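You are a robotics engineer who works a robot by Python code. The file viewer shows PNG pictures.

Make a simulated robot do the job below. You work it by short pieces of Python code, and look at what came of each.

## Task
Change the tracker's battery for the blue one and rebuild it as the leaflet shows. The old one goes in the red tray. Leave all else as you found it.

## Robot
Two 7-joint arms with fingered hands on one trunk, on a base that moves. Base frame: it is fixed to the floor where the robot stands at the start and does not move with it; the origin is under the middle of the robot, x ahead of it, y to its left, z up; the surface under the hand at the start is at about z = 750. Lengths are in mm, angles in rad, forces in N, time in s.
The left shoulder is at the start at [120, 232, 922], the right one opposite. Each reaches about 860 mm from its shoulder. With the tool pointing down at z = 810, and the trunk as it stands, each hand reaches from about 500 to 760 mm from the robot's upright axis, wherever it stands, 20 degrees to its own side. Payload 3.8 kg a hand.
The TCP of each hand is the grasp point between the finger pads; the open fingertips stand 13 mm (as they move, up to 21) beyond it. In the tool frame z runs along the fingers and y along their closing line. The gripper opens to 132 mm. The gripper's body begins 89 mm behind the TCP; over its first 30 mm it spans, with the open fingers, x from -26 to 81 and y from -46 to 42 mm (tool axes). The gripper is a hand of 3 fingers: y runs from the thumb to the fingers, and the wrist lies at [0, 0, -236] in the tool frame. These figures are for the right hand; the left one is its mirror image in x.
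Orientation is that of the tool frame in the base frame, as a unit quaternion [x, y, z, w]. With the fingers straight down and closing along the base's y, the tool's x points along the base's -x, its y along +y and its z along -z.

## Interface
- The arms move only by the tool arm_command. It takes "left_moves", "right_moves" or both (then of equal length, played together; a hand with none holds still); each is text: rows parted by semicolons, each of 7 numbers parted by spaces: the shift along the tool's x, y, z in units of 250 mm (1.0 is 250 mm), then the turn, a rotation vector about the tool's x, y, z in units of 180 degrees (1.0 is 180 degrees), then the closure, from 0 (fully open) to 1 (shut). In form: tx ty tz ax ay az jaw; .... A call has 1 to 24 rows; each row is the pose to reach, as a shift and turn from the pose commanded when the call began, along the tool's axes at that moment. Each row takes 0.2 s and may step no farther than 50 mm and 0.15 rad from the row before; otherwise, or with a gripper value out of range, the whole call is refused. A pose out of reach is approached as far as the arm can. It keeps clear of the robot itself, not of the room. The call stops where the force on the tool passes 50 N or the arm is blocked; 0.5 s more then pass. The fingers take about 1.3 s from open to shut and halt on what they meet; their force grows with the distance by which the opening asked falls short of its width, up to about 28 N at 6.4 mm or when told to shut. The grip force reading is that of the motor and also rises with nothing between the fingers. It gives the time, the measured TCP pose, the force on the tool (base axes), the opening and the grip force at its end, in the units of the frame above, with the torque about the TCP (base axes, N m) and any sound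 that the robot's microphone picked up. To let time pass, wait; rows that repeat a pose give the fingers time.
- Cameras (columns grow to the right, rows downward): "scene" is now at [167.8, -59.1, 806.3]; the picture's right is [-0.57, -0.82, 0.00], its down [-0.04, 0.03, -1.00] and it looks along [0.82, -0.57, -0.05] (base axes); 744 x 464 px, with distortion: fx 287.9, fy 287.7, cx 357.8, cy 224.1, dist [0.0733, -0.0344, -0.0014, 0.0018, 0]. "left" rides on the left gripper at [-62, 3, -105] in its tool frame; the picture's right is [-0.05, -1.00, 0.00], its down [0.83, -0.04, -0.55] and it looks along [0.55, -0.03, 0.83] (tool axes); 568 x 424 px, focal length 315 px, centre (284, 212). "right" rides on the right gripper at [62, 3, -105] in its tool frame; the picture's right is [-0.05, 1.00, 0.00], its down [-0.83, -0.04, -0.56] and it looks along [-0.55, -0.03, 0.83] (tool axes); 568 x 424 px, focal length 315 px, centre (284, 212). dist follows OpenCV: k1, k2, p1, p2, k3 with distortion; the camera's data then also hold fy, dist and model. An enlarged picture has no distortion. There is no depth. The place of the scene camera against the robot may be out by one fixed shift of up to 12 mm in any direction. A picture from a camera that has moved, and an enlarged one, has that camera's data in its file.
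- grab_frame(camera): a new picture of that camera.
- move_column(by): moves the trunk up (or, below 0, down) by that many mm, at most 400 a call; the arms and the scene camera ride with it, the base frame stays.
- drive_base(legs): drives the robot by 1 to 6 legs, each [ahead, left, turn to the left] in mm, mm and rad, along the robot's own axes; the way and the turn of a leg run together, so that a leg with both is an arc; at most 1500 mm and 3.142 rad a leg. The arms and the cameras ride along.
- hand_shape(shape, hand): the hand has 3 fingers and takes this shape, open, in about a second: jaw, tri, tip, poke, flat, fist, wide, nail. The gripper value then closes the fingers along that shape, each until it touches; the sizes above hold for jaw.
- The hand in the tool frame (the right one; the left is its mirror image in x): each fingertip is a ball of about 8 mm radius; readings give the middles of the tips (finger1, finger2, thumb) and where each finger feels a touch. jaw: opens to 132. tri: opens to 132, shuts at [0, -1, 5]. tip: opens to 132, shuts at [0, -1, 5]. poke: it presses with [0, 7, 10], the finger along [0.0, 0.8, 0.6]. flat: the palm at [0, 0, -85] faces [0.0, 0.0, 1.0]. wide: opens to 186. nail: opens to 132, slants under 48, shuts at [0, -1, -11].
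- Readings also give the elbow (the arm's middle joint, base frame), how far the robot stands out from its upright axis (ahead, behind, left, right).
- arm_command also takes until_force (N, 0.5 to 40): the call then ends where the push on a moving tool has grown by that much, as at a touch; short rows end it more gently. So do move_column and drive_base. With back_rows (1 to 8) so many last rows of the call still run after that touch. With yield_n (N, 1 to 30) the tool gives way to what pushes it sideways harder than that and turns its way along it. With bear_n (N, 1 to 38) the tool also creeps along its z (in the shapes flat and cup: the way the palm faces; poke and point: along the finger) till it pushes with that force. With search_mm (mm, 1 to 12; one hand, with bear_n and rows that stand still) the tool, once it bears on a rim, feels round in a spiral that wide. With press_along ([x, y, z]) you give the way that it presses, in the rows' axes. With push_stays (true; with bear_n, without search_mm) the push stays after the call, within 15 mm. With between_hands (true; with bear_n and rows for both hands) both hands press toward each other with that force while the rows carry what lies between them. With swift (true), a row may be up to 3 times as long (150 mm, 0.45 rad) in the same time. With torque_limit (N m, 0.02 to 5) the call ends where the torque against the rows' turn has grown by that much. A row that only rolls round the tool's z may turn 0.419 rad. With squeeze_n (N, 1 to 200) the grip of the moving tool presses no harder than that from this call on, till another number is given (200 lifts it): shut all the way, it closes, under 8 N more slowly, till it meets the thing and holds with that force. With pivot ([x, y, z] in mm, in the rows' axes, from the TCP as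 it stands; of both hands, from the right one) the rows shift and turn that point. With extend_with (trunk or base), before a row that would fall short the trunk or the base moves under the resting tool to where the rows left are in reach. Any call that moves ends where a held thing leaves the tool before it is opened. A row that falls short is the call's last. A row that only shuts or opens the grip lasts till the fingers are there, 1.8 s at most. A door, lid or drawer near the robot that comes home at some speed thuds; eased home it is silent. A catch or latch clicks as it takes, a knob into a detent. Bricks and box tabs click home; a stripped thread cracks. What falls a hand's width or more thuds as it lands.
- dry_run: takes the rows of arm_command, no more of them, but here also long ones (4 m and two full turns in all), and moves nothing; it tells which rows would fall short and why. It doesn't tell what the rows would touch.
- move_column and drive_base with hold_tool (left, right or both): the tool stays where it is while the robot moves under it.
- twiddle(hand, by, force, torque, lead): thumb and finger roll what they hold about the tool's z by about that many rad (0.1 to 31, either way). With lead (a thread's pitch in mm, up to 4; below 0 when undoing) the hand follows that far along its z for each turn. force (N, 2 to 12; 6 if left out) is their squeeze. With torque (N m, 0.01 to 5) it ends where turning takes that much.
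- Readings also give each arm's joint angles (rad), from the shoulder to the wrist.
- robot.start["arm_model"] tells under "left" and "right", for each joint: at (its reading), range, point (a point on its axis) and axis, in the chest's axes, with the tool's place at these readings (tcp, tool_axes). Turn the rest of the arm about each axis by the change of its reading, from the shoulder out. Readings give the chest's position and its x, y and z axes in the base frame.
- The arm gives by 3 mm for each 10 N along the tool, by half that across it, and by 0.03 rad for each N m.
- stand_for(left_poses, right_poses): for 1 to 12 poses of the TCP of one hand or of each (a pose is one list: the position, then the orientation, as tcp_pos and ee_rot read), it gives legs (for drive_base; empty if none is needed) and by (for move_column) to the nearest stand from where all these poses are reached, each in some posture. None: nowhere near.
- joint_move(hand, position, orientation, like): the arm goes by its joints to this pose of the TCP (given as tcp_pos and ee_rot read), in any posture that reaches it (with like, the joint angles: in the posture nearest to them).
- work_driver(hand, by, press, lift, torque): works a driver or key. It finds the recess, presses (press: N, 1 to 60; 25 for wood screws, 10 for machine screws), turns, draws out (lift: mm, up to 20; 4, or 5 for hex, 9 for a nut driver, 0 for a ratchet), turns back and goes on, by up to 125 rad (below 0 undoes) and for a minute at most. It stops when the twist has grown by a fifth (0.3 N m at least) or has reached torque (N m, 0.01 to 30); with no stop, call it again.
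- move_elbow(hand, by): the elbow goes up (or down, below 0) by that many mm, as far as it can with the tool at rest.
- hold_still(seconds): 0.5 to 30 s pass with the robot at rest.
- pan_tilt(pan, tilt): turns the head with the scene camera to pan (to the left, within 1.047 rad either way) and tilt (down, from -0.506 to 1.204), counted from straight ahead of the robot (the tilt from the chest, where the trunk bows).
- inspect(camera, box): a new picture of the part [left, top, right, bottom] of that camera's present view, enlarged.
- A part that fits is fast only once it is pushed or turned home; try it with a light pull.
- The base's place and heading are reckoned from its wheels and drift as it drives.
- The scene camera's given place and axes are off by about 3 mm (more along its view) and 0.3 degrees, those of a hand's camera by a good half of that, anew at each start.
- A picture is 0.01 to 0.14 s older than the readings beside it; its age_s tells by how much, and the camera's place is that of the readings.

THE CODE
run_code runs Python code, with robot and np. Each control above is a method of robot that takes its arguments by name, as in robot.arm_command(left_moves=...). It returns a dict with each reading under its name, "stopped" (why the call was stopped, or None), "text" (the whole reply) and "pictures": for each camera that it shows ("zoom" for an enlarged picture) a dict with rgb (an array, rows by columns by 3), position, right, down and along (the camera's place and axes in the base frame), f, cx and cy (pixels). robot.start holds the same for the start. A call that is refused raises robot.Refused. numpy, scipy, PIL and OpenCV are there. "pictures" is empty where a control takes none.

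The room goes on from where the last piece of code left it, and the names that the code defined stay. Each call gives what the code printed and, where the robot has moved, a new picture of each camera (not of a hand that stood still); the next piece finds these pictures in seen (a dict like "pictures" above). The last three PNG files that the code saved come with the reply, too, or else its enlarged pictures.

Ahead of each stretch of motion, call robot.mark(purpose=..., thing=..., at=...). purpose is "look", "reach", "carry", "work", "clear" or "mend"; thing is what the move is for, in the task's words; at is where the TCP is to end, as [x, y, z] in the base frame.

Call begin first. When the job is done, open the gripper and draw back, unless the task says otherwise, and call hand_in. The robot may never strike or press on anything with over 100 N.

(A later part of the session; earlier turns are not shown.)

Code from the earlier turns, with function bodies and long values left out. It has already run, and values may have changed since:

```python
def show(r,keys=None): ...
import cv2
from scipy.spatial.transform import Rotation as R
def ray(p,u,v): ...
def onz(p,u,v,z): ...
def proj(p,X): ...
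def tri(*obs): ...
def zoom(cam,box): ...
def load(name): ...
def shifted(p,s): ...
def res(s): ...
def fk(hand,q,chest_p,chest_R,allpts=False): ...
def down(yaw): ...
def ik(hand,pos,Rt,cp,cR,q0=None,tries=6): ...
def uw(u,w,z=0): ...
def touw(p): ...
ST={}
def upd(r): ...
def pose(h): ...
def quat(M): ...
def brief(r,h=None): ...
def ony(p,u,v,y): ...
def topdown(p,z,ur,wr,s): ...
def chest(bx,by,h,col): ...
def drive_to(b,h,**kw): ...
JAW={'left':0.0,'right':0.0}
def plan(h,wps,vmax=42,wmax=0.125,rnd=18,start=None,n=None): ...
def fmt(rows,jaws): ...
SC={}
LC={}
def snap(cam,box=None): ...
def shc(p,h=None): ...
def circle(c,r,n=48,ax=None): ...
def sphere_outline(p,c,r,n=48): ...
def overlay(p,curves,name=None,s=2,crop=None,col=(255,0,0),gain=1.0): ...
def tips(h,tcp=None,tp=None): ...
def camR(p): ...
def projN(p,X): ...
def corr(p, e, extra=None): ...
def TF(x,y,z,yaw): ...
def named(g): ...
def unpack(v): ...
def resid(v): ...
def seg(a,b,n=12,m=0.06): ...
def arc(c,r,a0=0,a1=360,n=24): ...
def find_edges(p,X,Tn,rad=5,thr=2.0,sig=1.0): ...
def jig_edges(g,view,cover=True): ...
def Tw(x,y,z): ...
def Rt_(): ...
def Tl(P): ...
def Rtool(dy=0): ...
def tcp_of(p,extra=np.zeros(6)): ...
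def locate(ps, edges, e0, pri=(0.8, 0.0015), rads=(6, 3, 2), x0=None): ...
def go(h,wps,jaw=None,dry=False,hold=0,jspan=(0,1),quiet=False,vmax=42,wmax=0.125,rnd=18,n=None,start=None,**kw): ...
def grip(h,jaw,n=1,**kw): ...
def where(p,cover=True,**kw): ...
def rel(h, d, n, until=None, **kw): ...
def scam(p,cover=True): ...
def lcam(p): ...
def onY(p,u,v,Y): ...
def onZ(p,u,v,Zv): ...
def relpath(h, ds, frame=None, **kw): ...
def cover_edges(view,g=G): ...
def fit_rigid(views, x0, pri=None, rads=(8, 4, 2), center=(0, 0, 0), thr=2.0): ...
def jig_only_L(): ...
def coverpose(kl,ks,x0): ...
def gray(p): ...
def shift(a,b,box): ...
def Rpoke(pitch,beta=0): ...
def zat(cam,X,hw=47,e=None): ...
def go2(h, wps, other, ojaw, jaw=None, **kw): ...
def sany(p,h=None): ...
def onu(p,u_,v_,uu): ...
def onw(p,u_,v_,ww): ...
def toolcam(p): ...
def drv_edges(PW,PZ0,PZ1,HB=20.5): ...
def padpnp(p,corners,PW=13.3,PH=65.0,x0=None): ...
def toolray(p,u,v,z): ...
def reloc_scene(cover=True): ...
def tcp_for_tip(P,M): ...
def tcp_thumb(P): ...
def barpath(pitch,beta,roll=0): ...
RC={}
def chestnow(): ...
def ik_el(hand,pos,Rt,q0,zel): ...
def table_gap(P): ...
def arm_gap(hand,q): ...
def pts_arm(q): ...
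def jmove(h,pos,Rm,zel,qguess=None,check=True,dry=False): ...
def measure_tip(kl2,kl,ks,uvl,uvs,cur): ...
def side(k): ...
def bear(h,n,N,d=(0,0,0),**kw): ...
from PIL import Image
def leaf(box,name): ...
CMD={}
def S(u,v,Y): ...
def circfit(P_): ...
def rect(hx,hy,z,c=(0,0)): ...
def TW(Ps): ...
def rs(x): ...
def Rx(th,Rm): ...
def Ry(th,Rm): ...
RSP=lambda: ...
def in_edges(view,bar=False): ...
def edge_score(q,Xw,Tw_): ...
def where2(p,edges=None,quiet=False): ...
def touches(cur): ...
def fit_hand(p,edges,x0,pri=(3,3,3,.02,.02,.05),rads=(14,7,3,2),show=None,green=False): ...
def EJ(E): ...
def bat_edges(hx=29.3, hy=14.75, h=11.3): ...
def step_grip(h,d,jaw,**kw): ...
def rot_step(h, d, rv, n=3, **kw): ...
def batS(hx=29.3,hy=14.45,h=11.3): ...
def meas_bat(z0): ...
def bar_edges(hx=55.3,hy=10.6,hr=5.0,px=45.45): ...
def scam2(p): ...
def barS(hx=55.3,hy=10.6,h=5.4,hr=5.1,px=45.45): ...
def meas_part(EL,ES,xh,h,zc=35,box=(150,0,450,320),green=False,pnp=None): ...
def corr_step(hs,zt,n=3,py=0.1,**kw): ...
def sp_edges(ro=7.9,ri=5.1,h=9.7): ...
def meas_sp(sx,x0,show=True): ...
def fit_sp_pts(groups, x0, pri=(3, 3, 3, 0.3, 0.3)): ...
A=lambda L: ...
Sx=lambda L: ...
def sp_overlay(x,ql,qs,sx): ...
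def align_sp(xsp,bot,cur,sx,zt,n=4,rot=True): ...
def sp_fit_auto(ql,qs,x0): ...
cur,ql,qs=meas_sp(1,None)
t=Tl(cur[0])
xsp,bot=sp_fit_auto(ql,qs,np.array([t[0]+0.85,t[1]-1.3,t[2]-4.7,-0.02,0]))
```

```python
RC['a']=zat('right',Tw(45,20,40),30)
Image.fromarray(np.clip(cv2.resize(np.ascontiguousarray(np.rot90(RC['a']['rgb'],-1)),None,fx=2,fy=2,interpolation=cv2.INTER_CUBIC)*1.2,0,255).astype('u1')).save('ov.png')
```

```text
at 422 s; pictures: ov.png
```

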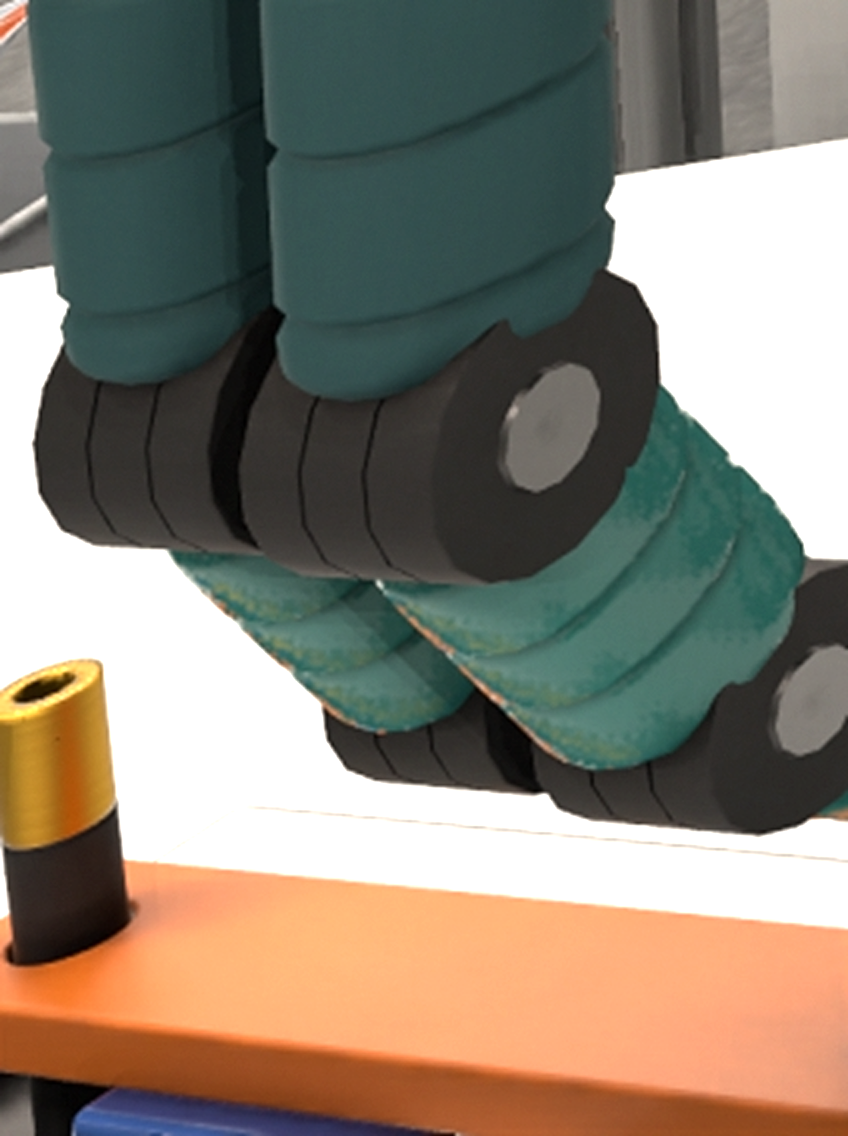

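```python
robot.mark(purpose='mend',thing='right spacer',at=Tw(44.6,-1.3,51.5).tolist())
r=relpath('left',[(0,-0.8,0),(0,-1.6,-0.3),(0,-2.3,-1.0),(0,-2.6,-2.0),(0,-2.6,-3.0)],until_force=3.0,squeeze_n=1.5)
cur,ql,qs=meas_sp(1,None)
print(ST['left_fingertips'],[Tl(t) for t in tips('left',cur)],touches(cur))
Image.fromarray(np.clip(np.hstack([cv2.resize(LC['b']['rgb'],None,fx=1.3,fy=1.3,interpolation=cv2.INTER_CUBIC),cv2.resize(SC['b']['rgb'][:424,150:600],None,fx=1.3,fy=1.3,interpolation=cv2.INTER_CUBIC)])*1.4,0,255).astype('u1')).save('ov.png')
```

```text
t=423.1 stopped=stopped in row 5 (left hand): the force on the tool changed by as much as was asked; the commanded pose now lies on the row's line, as far along as the tool got
 left: p=[673.6, -465.6, 820.9] yaw=1.012 z=[0.131, -0.08, -0.988] F=[1.1, 0.6, 1.7] T=[-0.02, -0.01, -0.02] w=0.4 gf=1.8 q=[1.915, 0.801, -1.211, 1.1, -1.751, 1.522, 1.052]
  left_touch: [-, -, [0.5, -6.8, 12.5]] | left joints allow a turn about the tool's z of: [4.014, -1.92] | stops so far: 2 | stopped in row 5 (left hand): the force on the tool changed by as much as was asked; the commanded pose now lies on the row's line, as far along as the tool got
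  in tracker [44.66 -0.44 52.79]
PnP tcp [45.08 -0.68 54.55] rot [0.154, 0.0027, 0.0012] | cam-read [45.36 -1.5  53.28] | read [44.66 -0.44 52.79] | n 41 score 41 rms 0.11
[[-11.7, 6.6, 5.0], [12.1, 7.9, 4.5], [0.2, -8.0, 3.1]] [array([33.37, -6.45, 48.63]), array([57.18, -7.78, 48.86]), array([45.27,  7.7 , 52.71])] [None, None, array([45.54,  7.96, 43.24])]
at 423 s; pictures: scene, ov.png
```

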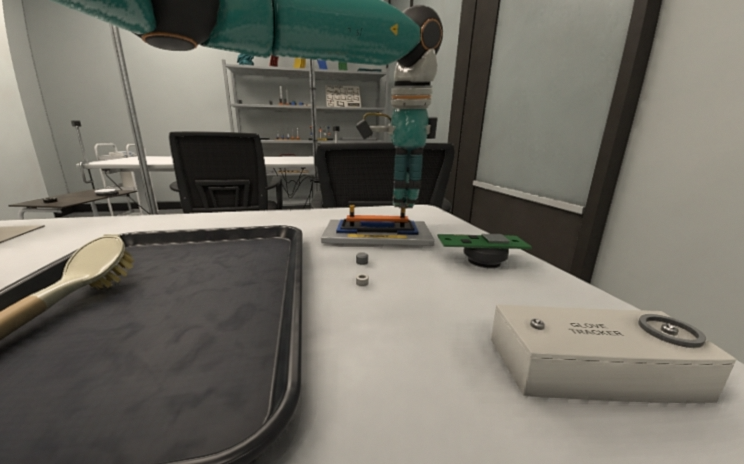

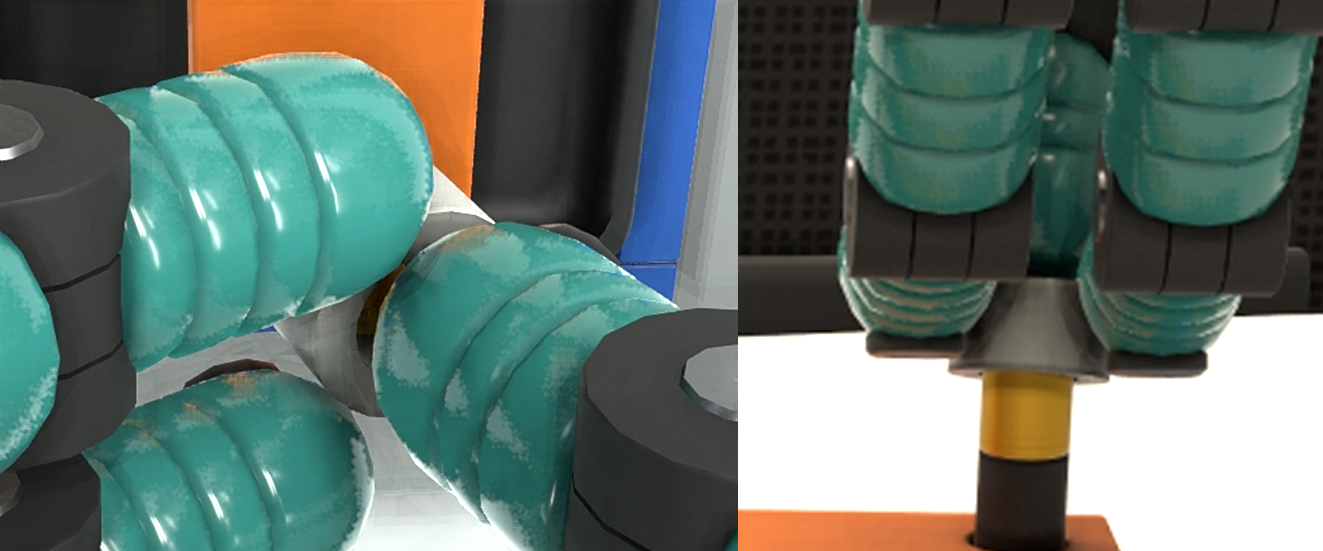

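```python
r=relpath('left',[(0,0,1.5),(0,0,3.5),(0,0,3.5)])
cur,ql,qs=meas_sp(1,None)
print(ST['left_fingertips'],[Tl(t) for t in tips('left',cur)],touches(cur))
Image.fromarray(np.clip(np.hstack([cv2.resize(LC['b']['rgb'],None,fx=1.3,fy=1.3,interpolation=cv2.INTER_CUBIC),cv2.resize(SC['b']['rgb'][:424,150:600],None,fx=1.3,fy=1.3,interpolation=cv2.INTER_CUBIC)])*1.4,0,255).astype('u1')).save('ov.png')
```

```text
t=423.7 stopped=None
 left: p=[672.3, -466.6, 824.4] yaw=1.012 z=[0.131, -0.08, -0.988] F=[0.3, 0.4, -0.8] T=[-0.01, -0.02, 0.02] w=0.3 gf=1.5 q=[1.92, 0.803, -1.21, 1.1, -1.749, 1.529, 1.052]
  left joints allow a turn about the tool's z of: [4.014, -1.92] | stops so far: 2
  in tracker [46.2  -1.01 56.29]
PnP tcp [45.3  -0.96 57.99] rot [0.1551, 0.0022, 0.0014] | cam-read [45.35 -0.7  56.14] | read [46.2  -1.01 56.29] | n 41 score 41 rms 0.14
[[-11.7, 6.6, 5.0], [12.1, 7.9, 4.5], [0.2, -8.0, 3.1]] [array([33.6 , -6.73, 52.06]), array([57.4 , -8.05, 52.3 ]), array([45.48,  7.42, 56.16])] [None, None, array([45.77,  7.69, 46.69])]
at 424 s; pictures: scene, left, ov.png
```

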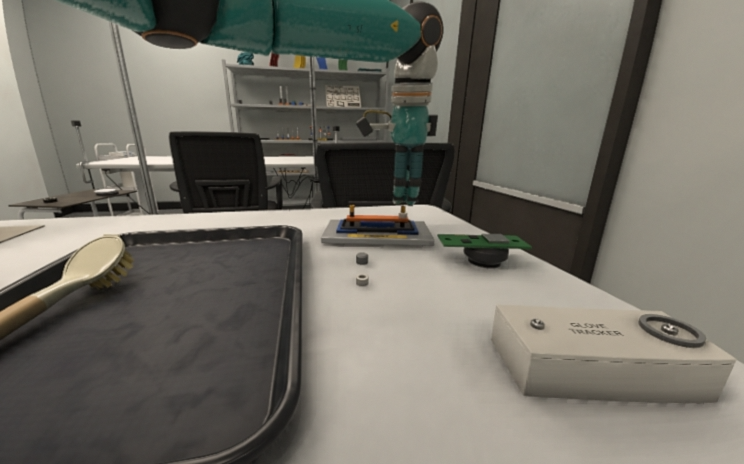

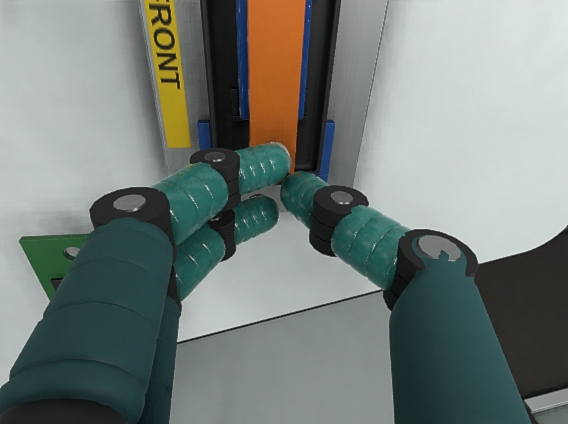

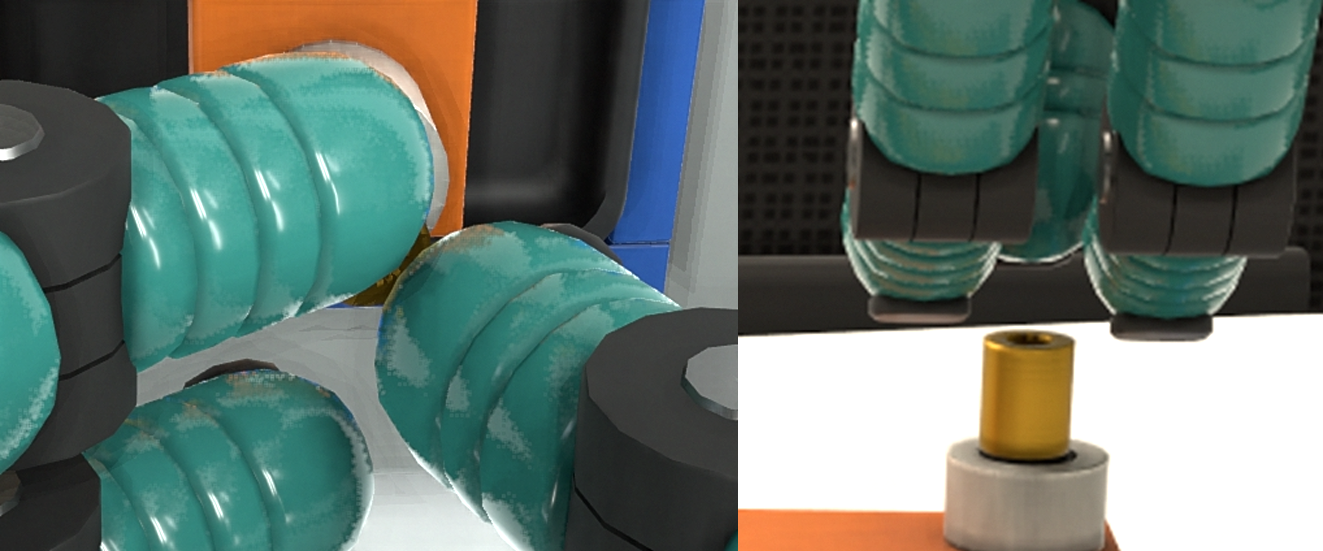

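```python
robot.mark(purpose='reach',thing='left spacer',at=Tw(-19.5,-183,-3).tolist())
R3=Rx(-0.035,Rtool(0)); CMD['left']=None; p0,M0=pose('left')
wps=[(p0+[0,0,8],M0),(Tw(25,-60,62),R3),(Tw(-17,-168,46),R3),(Tw(-19.5,-182.8,26),R3),(Tw(-19.5,-182.8,7),R3)]
r=go('left',wps,jaw=0.85,jspan=(0.15,0.7),vmax=35,hold=1)
LC['a']=snap('left',[224,120,344,230])[0]
xs=fit_hand(LC['a'],sp_edges(7.85,4.9),[0,-3,-15,0.035,0,0],pri=(4,4,1,.002,.002,.001),rads=(25,12,6,3))
SC['a']=zat('scene',Tw(-19,-185,-5),30); side('a')
```

```text
t=426.0 stopped=None
 left: p=[551.7, -314.3, 773.7] yaw=1.012 z=[-0.025, 0.02, -0.999] F=[-0.1, -0.4, 1.0] T=[0.01, 0.02, 0.02] w=19.9 gf=0.1 q=[1.674, 1.11, -1.145, 1.897, -1.639, 1.546, 1.496]
  left joints allow a turn about the tool's z of: [4.363, -1.396] | stops so far: 2
  err [-1.4   0.14 -1.41] [0.0019, -0.0047, 0.0009] in tracker [ -18.87 -184.06    5.59] tips [[-11.8, 16.5, 4.7], [12.2, 18.0, 5.1], [-0.4, -19.0, 3.8]] chest z 1051.0
in hand [1.47, -0.86, -15.67] [0.0349, -0.0001, -0.0] n 51 of 52 rms 0.83
at 426 s; pictures: scene, left, ov.png
```

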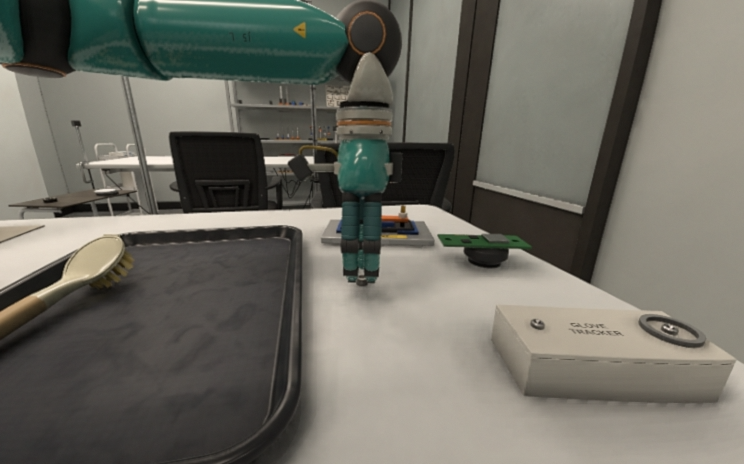

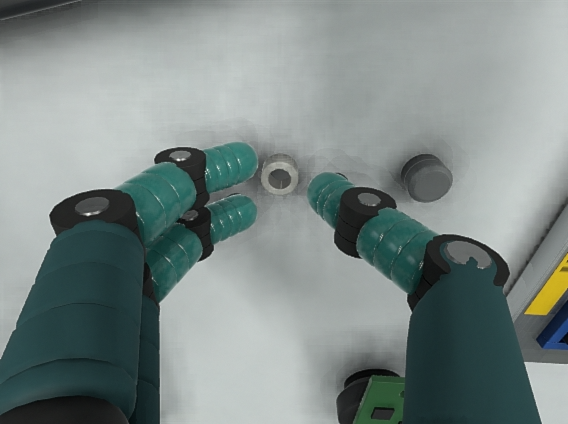

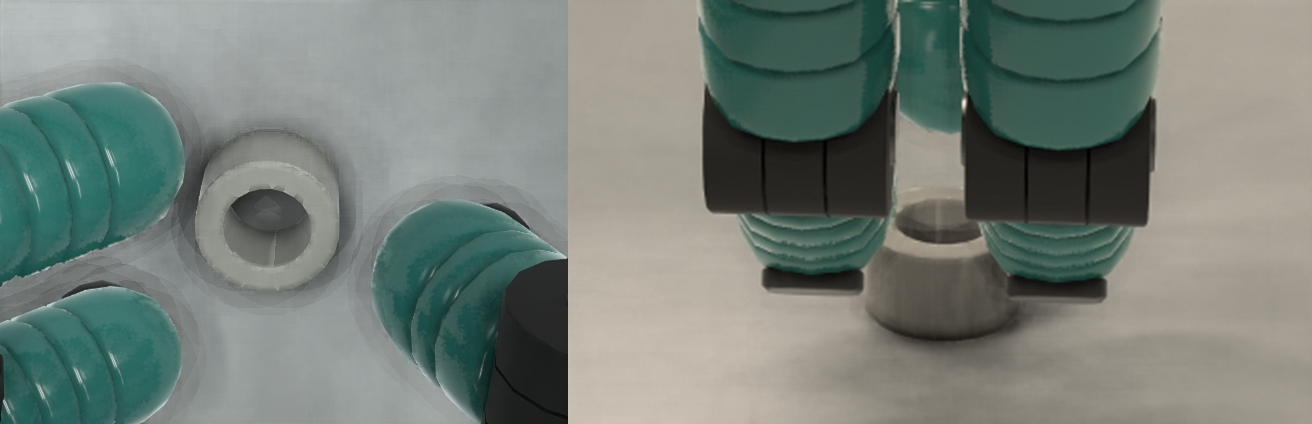

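```python
r=relpath('left',[(0.1,0.7,-3),(0.2,1.1,-6),(0.2,1.1,-8),(0.2,1.1,-9.3),(0.2,1.1,-10.5),(0.2,1.1,-11.5)],until_force=1.8)
LC['a']=snap('left',[224,140,344,230])[0]
xs=fit_hand(LC['a'],sp_edges(7.85,4.9),[0,-3,-4.5,0.035,0,0],pri=(4,4,0.3,.002,.002,.001),rads=(25,12,6,3))
SC['a']=zat('scene',Tw(-19,-185,-8),30); side('a')
```

```text
t=427.7 stopped=stopped in row 6 (left hand): the force on the tool changed by as much as was asked; the commanded pose now lies on the row's line, as far along as the tool got
 left: p=[555.0, -314.5, 765.6] yaw=1.012 z=[-0.025, 0.02, -0.999] F=[0.1, 0.5, 1.6] T=[-0.02, -0.02, 0.02] w=19.0 gf=0.1 q=[1.66, 1.107, -1.15, 1.885, -1.653, 1.534, 1.485]
  left_touch: [-, -, [1.1, -20.5, 14.7]] | left joints allow a turn about the tool's z of: [4.363, -1.571] | stops so far: 2 | stopped in row 6 (left hand): the force on the tool changed by as much as was asked; the commanded pose now lies on the row's line, as far along as the tool got
  in tracker [ -20.45 -181.15   -2.51]
in hand [0.75, -3.83, -4.83] [0.035, 0.0001, 0.0] n 49 of 52 rms 1.11
at 428 s; pictures: scene, left, ov.png
```

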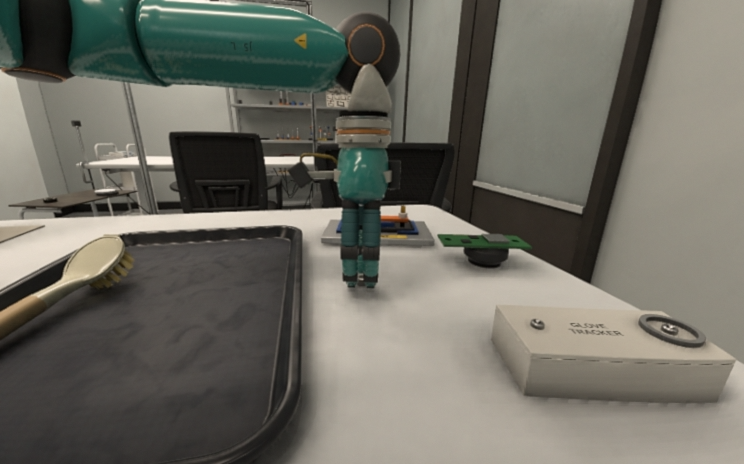

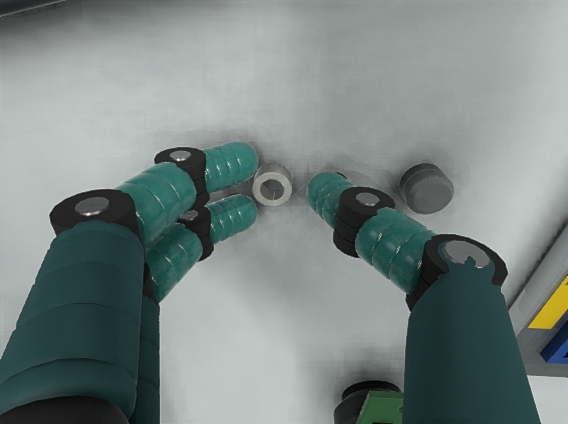

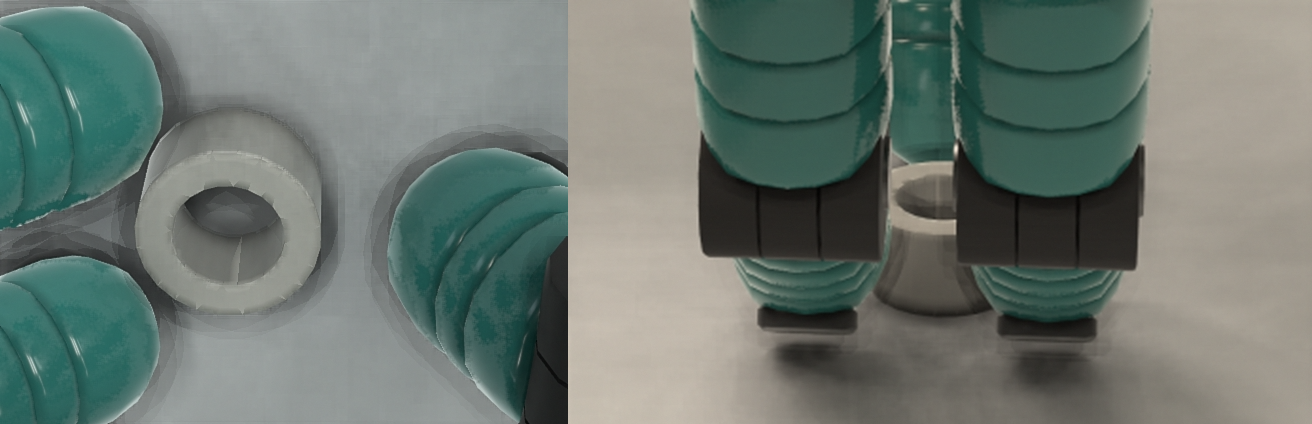

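```python
r=step_grip('left',(0.5,-0.7,0),1.0,squeeze_n=3)
r=bear('left',3,2.0)
print(r['left_fingertips'])
LC['a']=snap('left',[224,140,344,230])[0]
xs=fit_hand(LC['a'],sp_edges(7.85,4.9),[0,-3,-4.5,0.035,0,0],pri=(4,4,0.5,.05,.03,.001),rads=(12,6,3))
SC['a']=zat('scene',Tw(-19,-185,-8),30); side('a')
```

```text
t=428.9 stopped=None
 left: p=[553.7, -314.4, 764.7] yaw=1.012 z=[-0.025, 0.02, -0.999] F=[-0.5, -0.3, 1.4] T=[0.02, 0.01, -0.01] w=5.0 gf=2.9 q=[1.662, 1.103, -1.15, 1.883, -1.653, 1.534, 1.485]
  left_touch: [[-7.7, 6.4, 8.1], [6.4, 7.1, 7.0], [-0.1, -4.7, 5.8]] | left joints allow a turn about the tool's z of: [4.363, -1.571] | stops so far: 2
  tips [[-11.2, 10.5, 4.8], [12.4, 12.1, 5.4], [0.1, -11.1, 3.5]] F [ 0.5 -0.3  1.4]
t=429.7 stopped=None
 left: p=[553.3, -314.3, 764.3] yaw=1.012 z=[-0.025, 0.02, -0.999] F=[-0.3, 0.9, 3.0] T=[-0.03, 0.0, -0.01] w=5.3 gf=2.7 q=[1.662, 1.103, -1.152, 1.885, -1.655, 1.534, 1.487]
  left_touch: [[-7.1, 6.8, 6.5], [7.5, 6.5, 5.0], [-0.4, -6.8, 8.7]] | left joints allow a turn about the tool's z of: [4.363, -1.571] | stops so far: 2
  in tracker [ -19.72 -182.7    -3.81] [-0.07, -0.03, 1.94]
[[-11.9, 11.5, 4.8], [12.4, 12.1, 5.4], [0.1, -11.1, 3.5]]
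in hand [0.18, -3.31, -4.82] [0.0383, 0.0068, 0.0] n 32 of 52 rms 1.03
at 430 s; pictures: scene, left, ov.png
```

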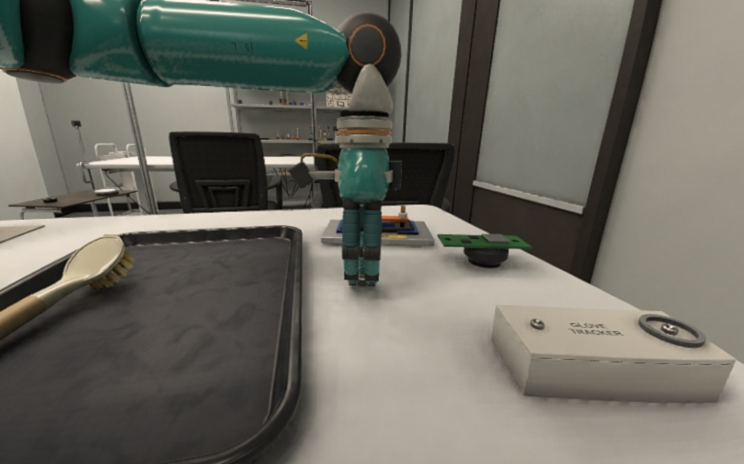

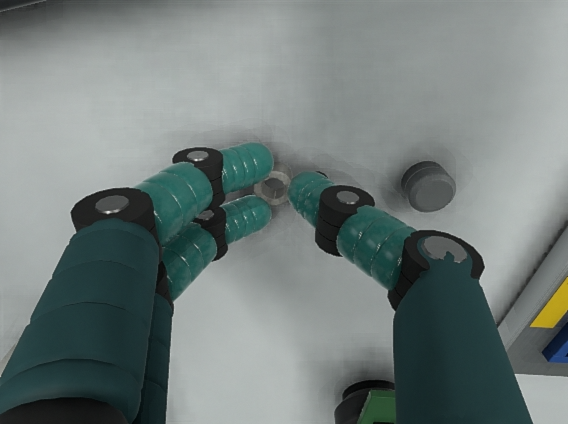

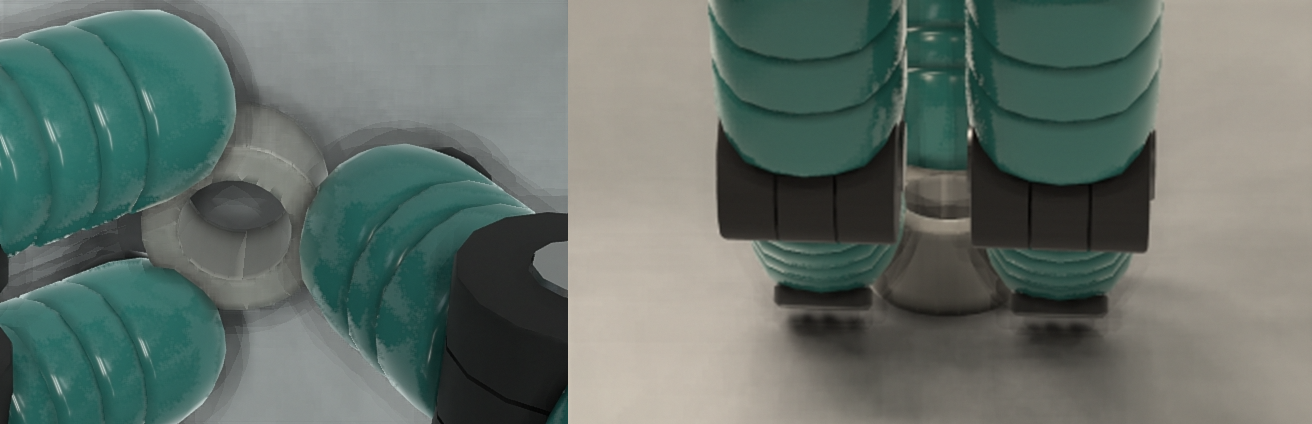

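```python
robot.mark(purpose='carry',thing='left spacer',at=Tw(-45.6,3.3,36).tolist())
p0,M0=pose('left')
wps=[(p0+[0,0,34],R3),(Tw(-30,-120,62),R3),(Tw(-45,-8,68),R3),(Tw(-45.6,3.2,57),R3)]
r=go('left',wps,vmax=30,hold=1)
cur,ql,qs=meas_sp(-1,None)
t=Tl(cur[0]); xsp,bot=sp_fit_auto(ql,qs,np.array([t[0]+0.2,t[1]-3.3,t[2]-4.7,-0.02,0]))
sp_overlay(xsp,ql,qs,-1)
```

```text
t=432.4 stopped=None
 left: p=[725.2, -390.2, 823.8] yaw=1.010 z=[-0.035, 0.013, -0.999] F=[-0.5, -0.3, -0.9] T=[0.02, 0.0, 0.0] w=5.3 gf=2.9 q=[1.852, 0.937, -1.124, 1.018, -1.616, 1.651, 0.822]
  left_touch: [[-7.7, 7.0, 7.0], [6.6, 7.1, 7.2], [0.1, -3.9, 5.3]] | left joints allow a turn about the tool's z of: [3.84, -2.094] | stops so far: 2
  err [ 0.61  0.83 -1.31] [-0.0057, 0.0049, -0.0007] in tracker [-46.63   3.27  55.69] tips [[-11.9, 11.5, 4.8], [12.4, 12.1, 5.4], [0.1, -11.1, 3.5]] chest z 1051.0
PnP tcp [-44.99   3.53  58.51] rot [-0.0369, -0.0071, 0.0007] | cam-read [-46.77   2.93  56.77] | read [-46.63   3.27  55.69] | n 60 score 48 rms 0.68
fit [-44.85, 0.08, 53.65] [-0.0049, -0.0137, 0.0] n [50, 11] rms 1.12
bottom [-44.72   0.03  43.96]
at 432 s; pictures: scene, left, ov.png
```

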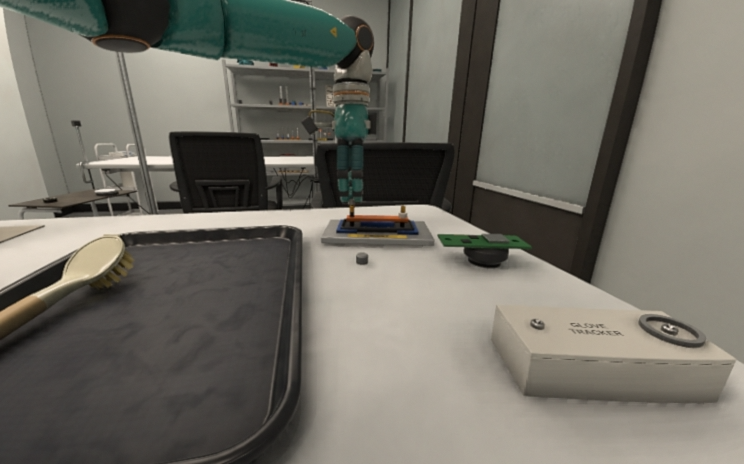

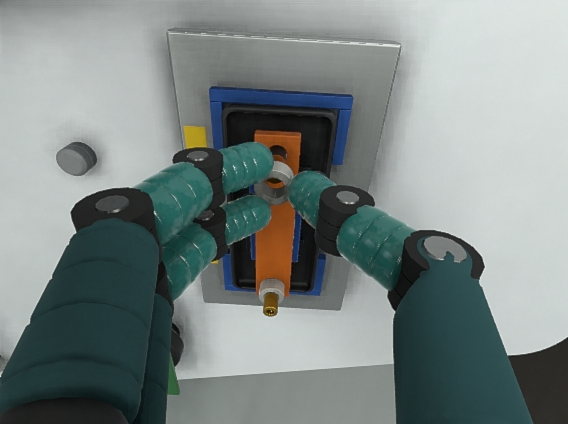

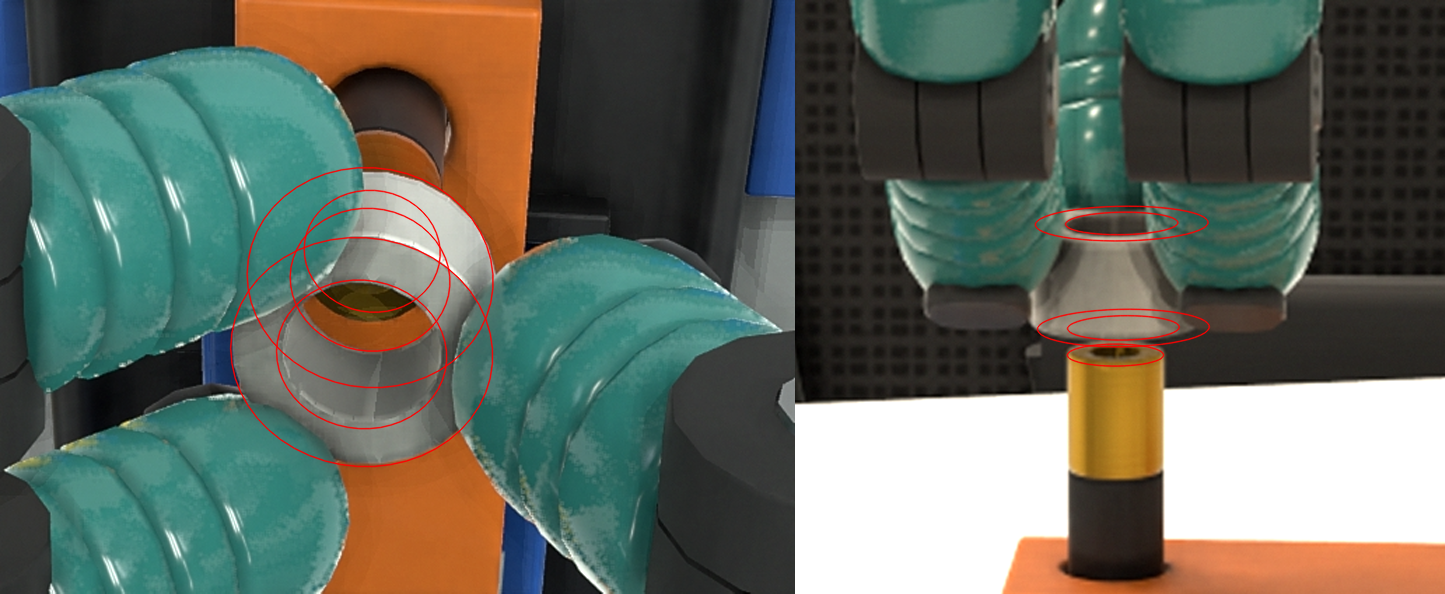

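```python
r=relpath('left',[(-0.1,0,-1.3),(-0.1,0,-2.6),(-0.1,0,-4),(-0.1,0,-6),(-0.1,0,-8)],until_force=1.8)
cur,ql,qs=meas_sp(-1,None)
t=Tl(cur[0]); xsp,bot=sp_fit_auto(ql,qs,np.array([t[0]+0.2,t[1]-3.4,t[2]-4.8,-0.02,0]))
sp_overlay(xsp,ql,qs,-1)
```

```text
t=433.7 stopped=None
 left: p=[723.9, -390.6, 817.1] yaw=1.010 z=[-0.034, 0.011, -0.999] F=[0.0, 0.1, 0.4] T=[0.03, 0.01, -0.02] w=5.3 gf=3.2 q=[1.84, 0.934, -1.127, 1.018, -1.621, 1.635, 0.822]
  left_touch: [[-6.9, 6.6, 7.0], [6.2, 7.6, 6.6], [0.4, -4.1, 6.5]] | left joints allow a turn about the tool's z of: [3.84, -2.094] | stops so far: 2
  in tracker [-45.6    2.38  48.99]
PnP tcp [-44.26   3.52  49.84] rot [-0.0356, -0.0065, 0.0] | cam-read [-45.81   2.43  49.67] | read [-45.6    2.38  48.99] | n 62 score 49 rms 0.7
fit [-44.76, -0.08, 45.96] [-0.0371, 0.0316, -0.0] n [44, 12] rms 1.07
bottom [-45.06  -0.44  36.27]
at 434 s; pictures: scene, left, ov.png
```

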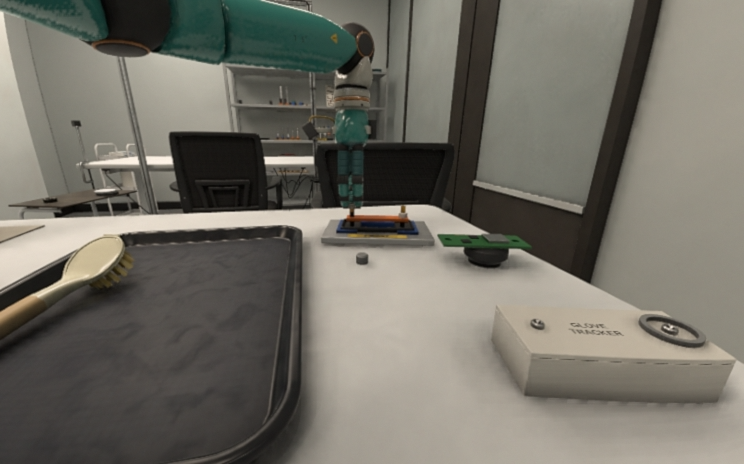

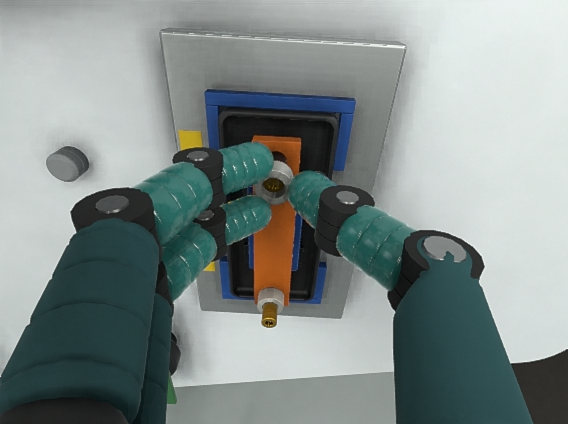

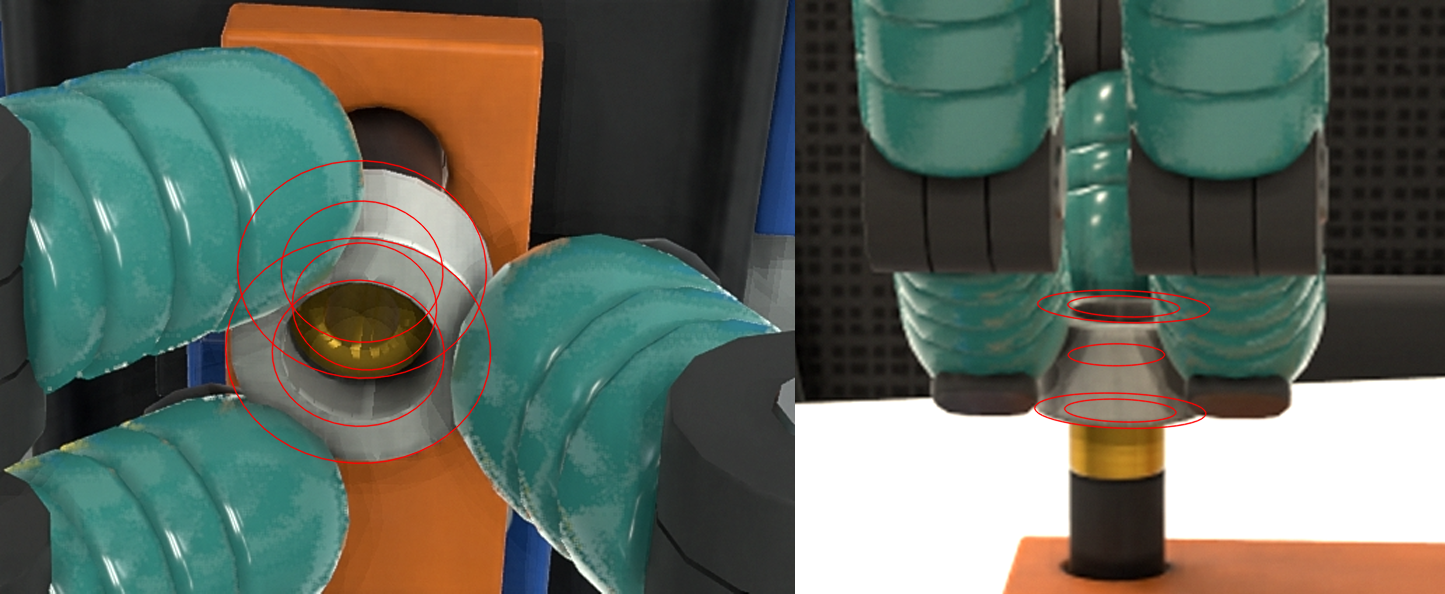

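```python
r=relpath('left',[(-0.2,0.1,-4),(-0.2,0.1,-8),(-0.2,0.1,-11.5),(-0.2,0.1,-13.5),(-0.2,0.1,-15),(-0.2,0.1,-16.5)],until_force=2.0)
robot.mark(purpose='clear',thing='left spacer',at=Tw(-45,3,58).tolist())
r=grip('left',0.83)
SC['b']=zat('scene',Tw(0,0,28),46); LC['b']=snap('left',[150,0,450,320])[0]; side('b')
```

```text
t=435.4 stopped=None
 left: p=[725.8, -390.7, 799.0] yaw=1.010 z=[-0.034, 0.011, -0.999] F=[0.0, 1.3, 1.9] T=[-0.03, -0.02, -0.02] w=5.3 gf=2.8 q=[1.815, 0.923, -1.133, 1.009, -1.628, 1.607, 0.817]
  left_touch: [[-7.7, 6.5, 6.4], [6.8, 7.4, 6.0], [-0.4, -4.1, 5.8]] | left joints allow a turn about the tool's z of: [3.665, -2.094] | stops so far: 2
  in tracker [-46.52   4.05  30.89]
t=436.7 stopped=None
 left: p=[726.3, -391.0, 799.0] yaw=1.010 z=[-0.034, 0.016, -0.999] F=[-1.3, -0.1, 0.1] T=[0.05, 0.01, 0.0] w=22.9 gf=0.0 q=[1.813, 0.922, -1.133, 1.009, -1.63, 1.606, 0.817]
  left joints allow a turn about the tool's z of: [3.665, -2.094] | stops so far: 2
  tips [[-11.9, 19.2, 5.5], [12.0, 20.0, 5.1], [0.0, -20.7, 4.8]]
at 437 s; pictures: scene, left, ov.png
```

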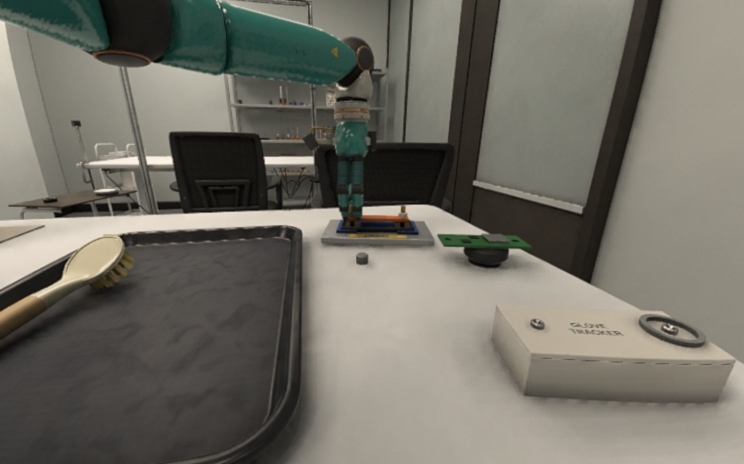

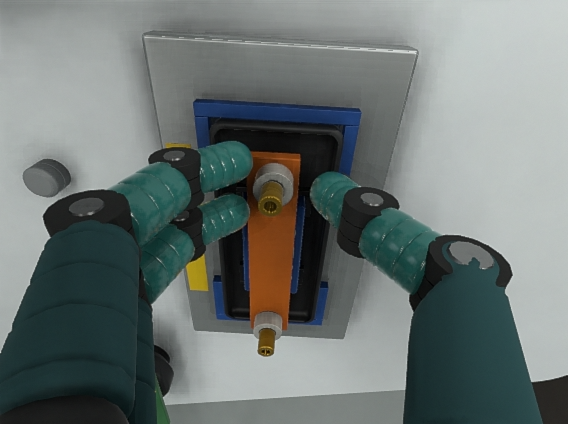

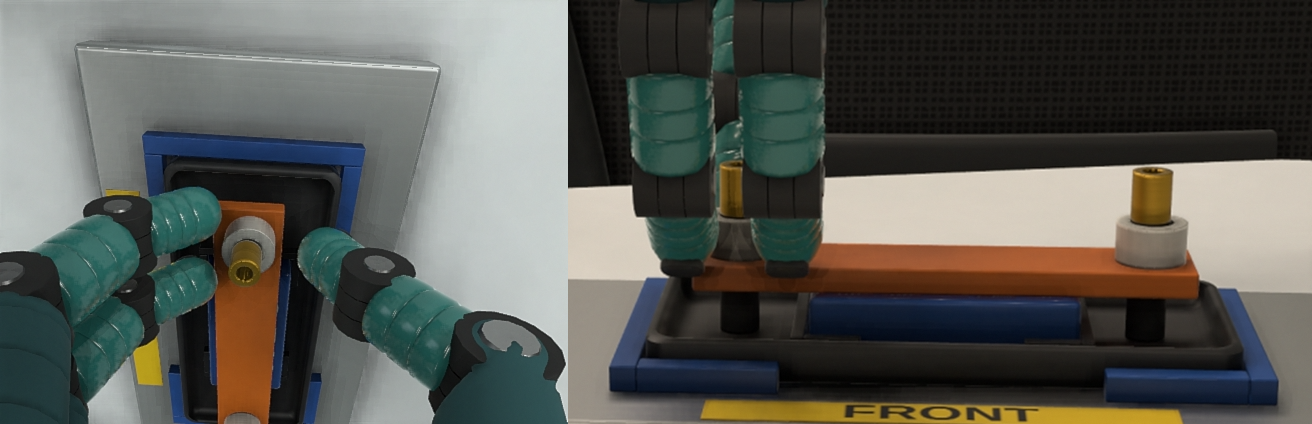

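```python
robot.mark(purpose='reach',thing='green board',at=Tw(127,-105.5,20).tolist())
RP=Rx(-0.018,Rtool(0)); CMD['left']=None; p0,M0=pose('left')
wps=[(p0+[0,0,30],M0),(Tw(-25,-20,72),RP),(Tw(120,-102,62),RP),(Tw(127,-105.5,50),RP),(Tw(127,-105.5,36),RP)]
r=go('left',wps,jaw=0.55,jspan=(0.2,0.7),vmax=35,hold=1)
def pcb_edges(hx=56.0,hy=22.3,hr=4.95,px=45.45,h=3.2):
    k=0.15
    return EJ([seg((-hx,-hy,-k),(hx,-hy,-k),30),seg((-hx,hy,-k),(hx,hy,-k),30),seg((hx,-hy,-0.1),(hx,hy,-0.1),12,.1),seg((-hx,-hy,-h+.1),(-hx,hy,-h+.1),12,.1),arc((-px,0,0),hr,100,260,n=12),arc((-px,0,-h),hr,-60,60,n=8),arc((px,0,0),hr,120,240,n=8)])
LC['a']=snap('left',[150,30,450,350])[0]
xp=fit_hand(LC['a'],pcb_edges(),[21,0,-19,0.018,0,0],pri=(4,4,4,.004,.004,.05),show='ov.png',green=True)
```

```text
t=439.3 stopped=None
 left: p=[539.0, -480.2, 805.3] yaw=1.011 z=[-0.017, 0.011, -1.0] F=[0.3, 0.0, 0.5] T=[0.03, 0.01, -0.03] w=58.5 gf=0.0 q=[1.906, 0.63, -1.166, 1.159, -1.669, 1.627, 1.265]
  left joints allow a turn about the tool's z of: [4.189, -1.745] | stops so far: 2
  err [-1.86 -0.57  1.19] [0.0013, 0.0022, -0.0008] in tracker [ 128.47 -106.77   37.19] tips [[-11.5, 37.1, 5.3], [12.1, 36.6, 4.5], [0.3, -38.9, 3.7]] chest z 1051.0
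in hand [18.78, 0.43, -20.16] [0.0183, 0.0066, -0.0085] n 109 of 112 rms 0.68
at 439 s; pictures: scene, left, ov.png
```

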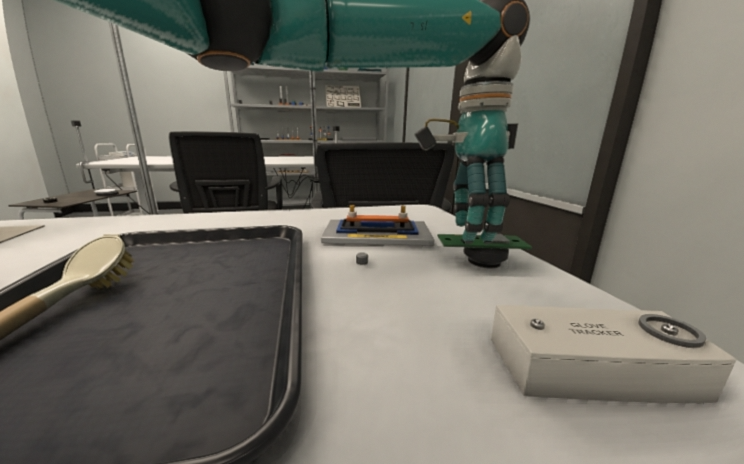

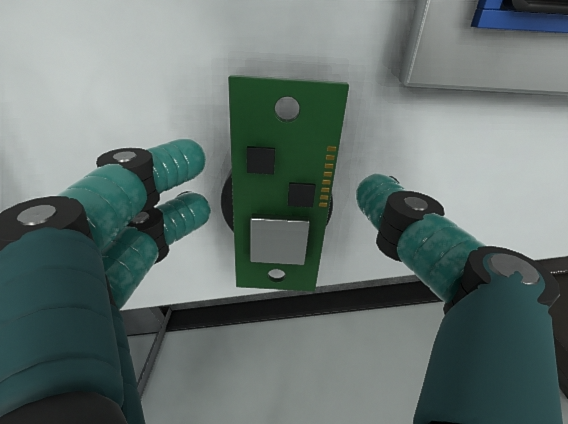

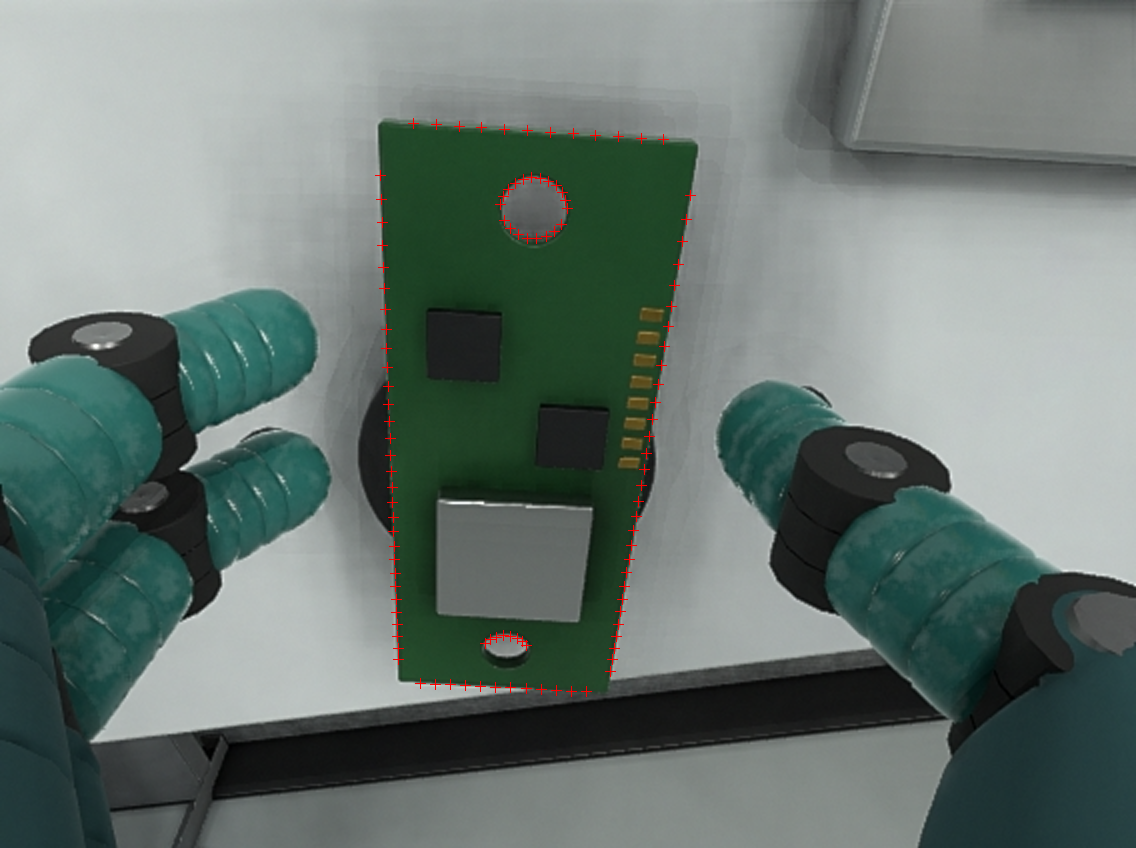

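```python
JAW['left']=0.585
r=relpath('left',[(-1.2,0,-6),(-2,0,-11.5),(-2,0,-15),(-2,0,-16.3)])
LC['a']=snap('left',[150,50,450,370])[0]
xp=fit_hand(LC['a'],pcb_edges(),[21.5,0,-3.5,0.018,0,-0.008],pri=(4,4,4,.004,.004,.05),green=True)
SC['a']=zat('scene',Tw(150,-105,12),70); side('a')
```

```text
t=440.4 stopped=None
 left: p=[542.2, -479.0, 788.6] yaw=1.011 z=[-0.017, 0.011, -1.0] F=[0.0, -0.3, 0.6] T=[0.01, 0.02, -0.03] w=54.5 gf=0.0 q=[1.88, 0.632, -1.175, 1.166, -1.682, 1.6, 1.265]
  left joints allow a turn about the tool's z of: [4.189, -1.745] | stops so far: 2
  in tracker [ 125.76 -104.69   20.49]
in hand [21.63, 0.11, -3.28] [0.0177, 0.004, -0.0084] n 111 of 112 rms 0.77
at 440 s; pictures: scene, left, ov.png
```

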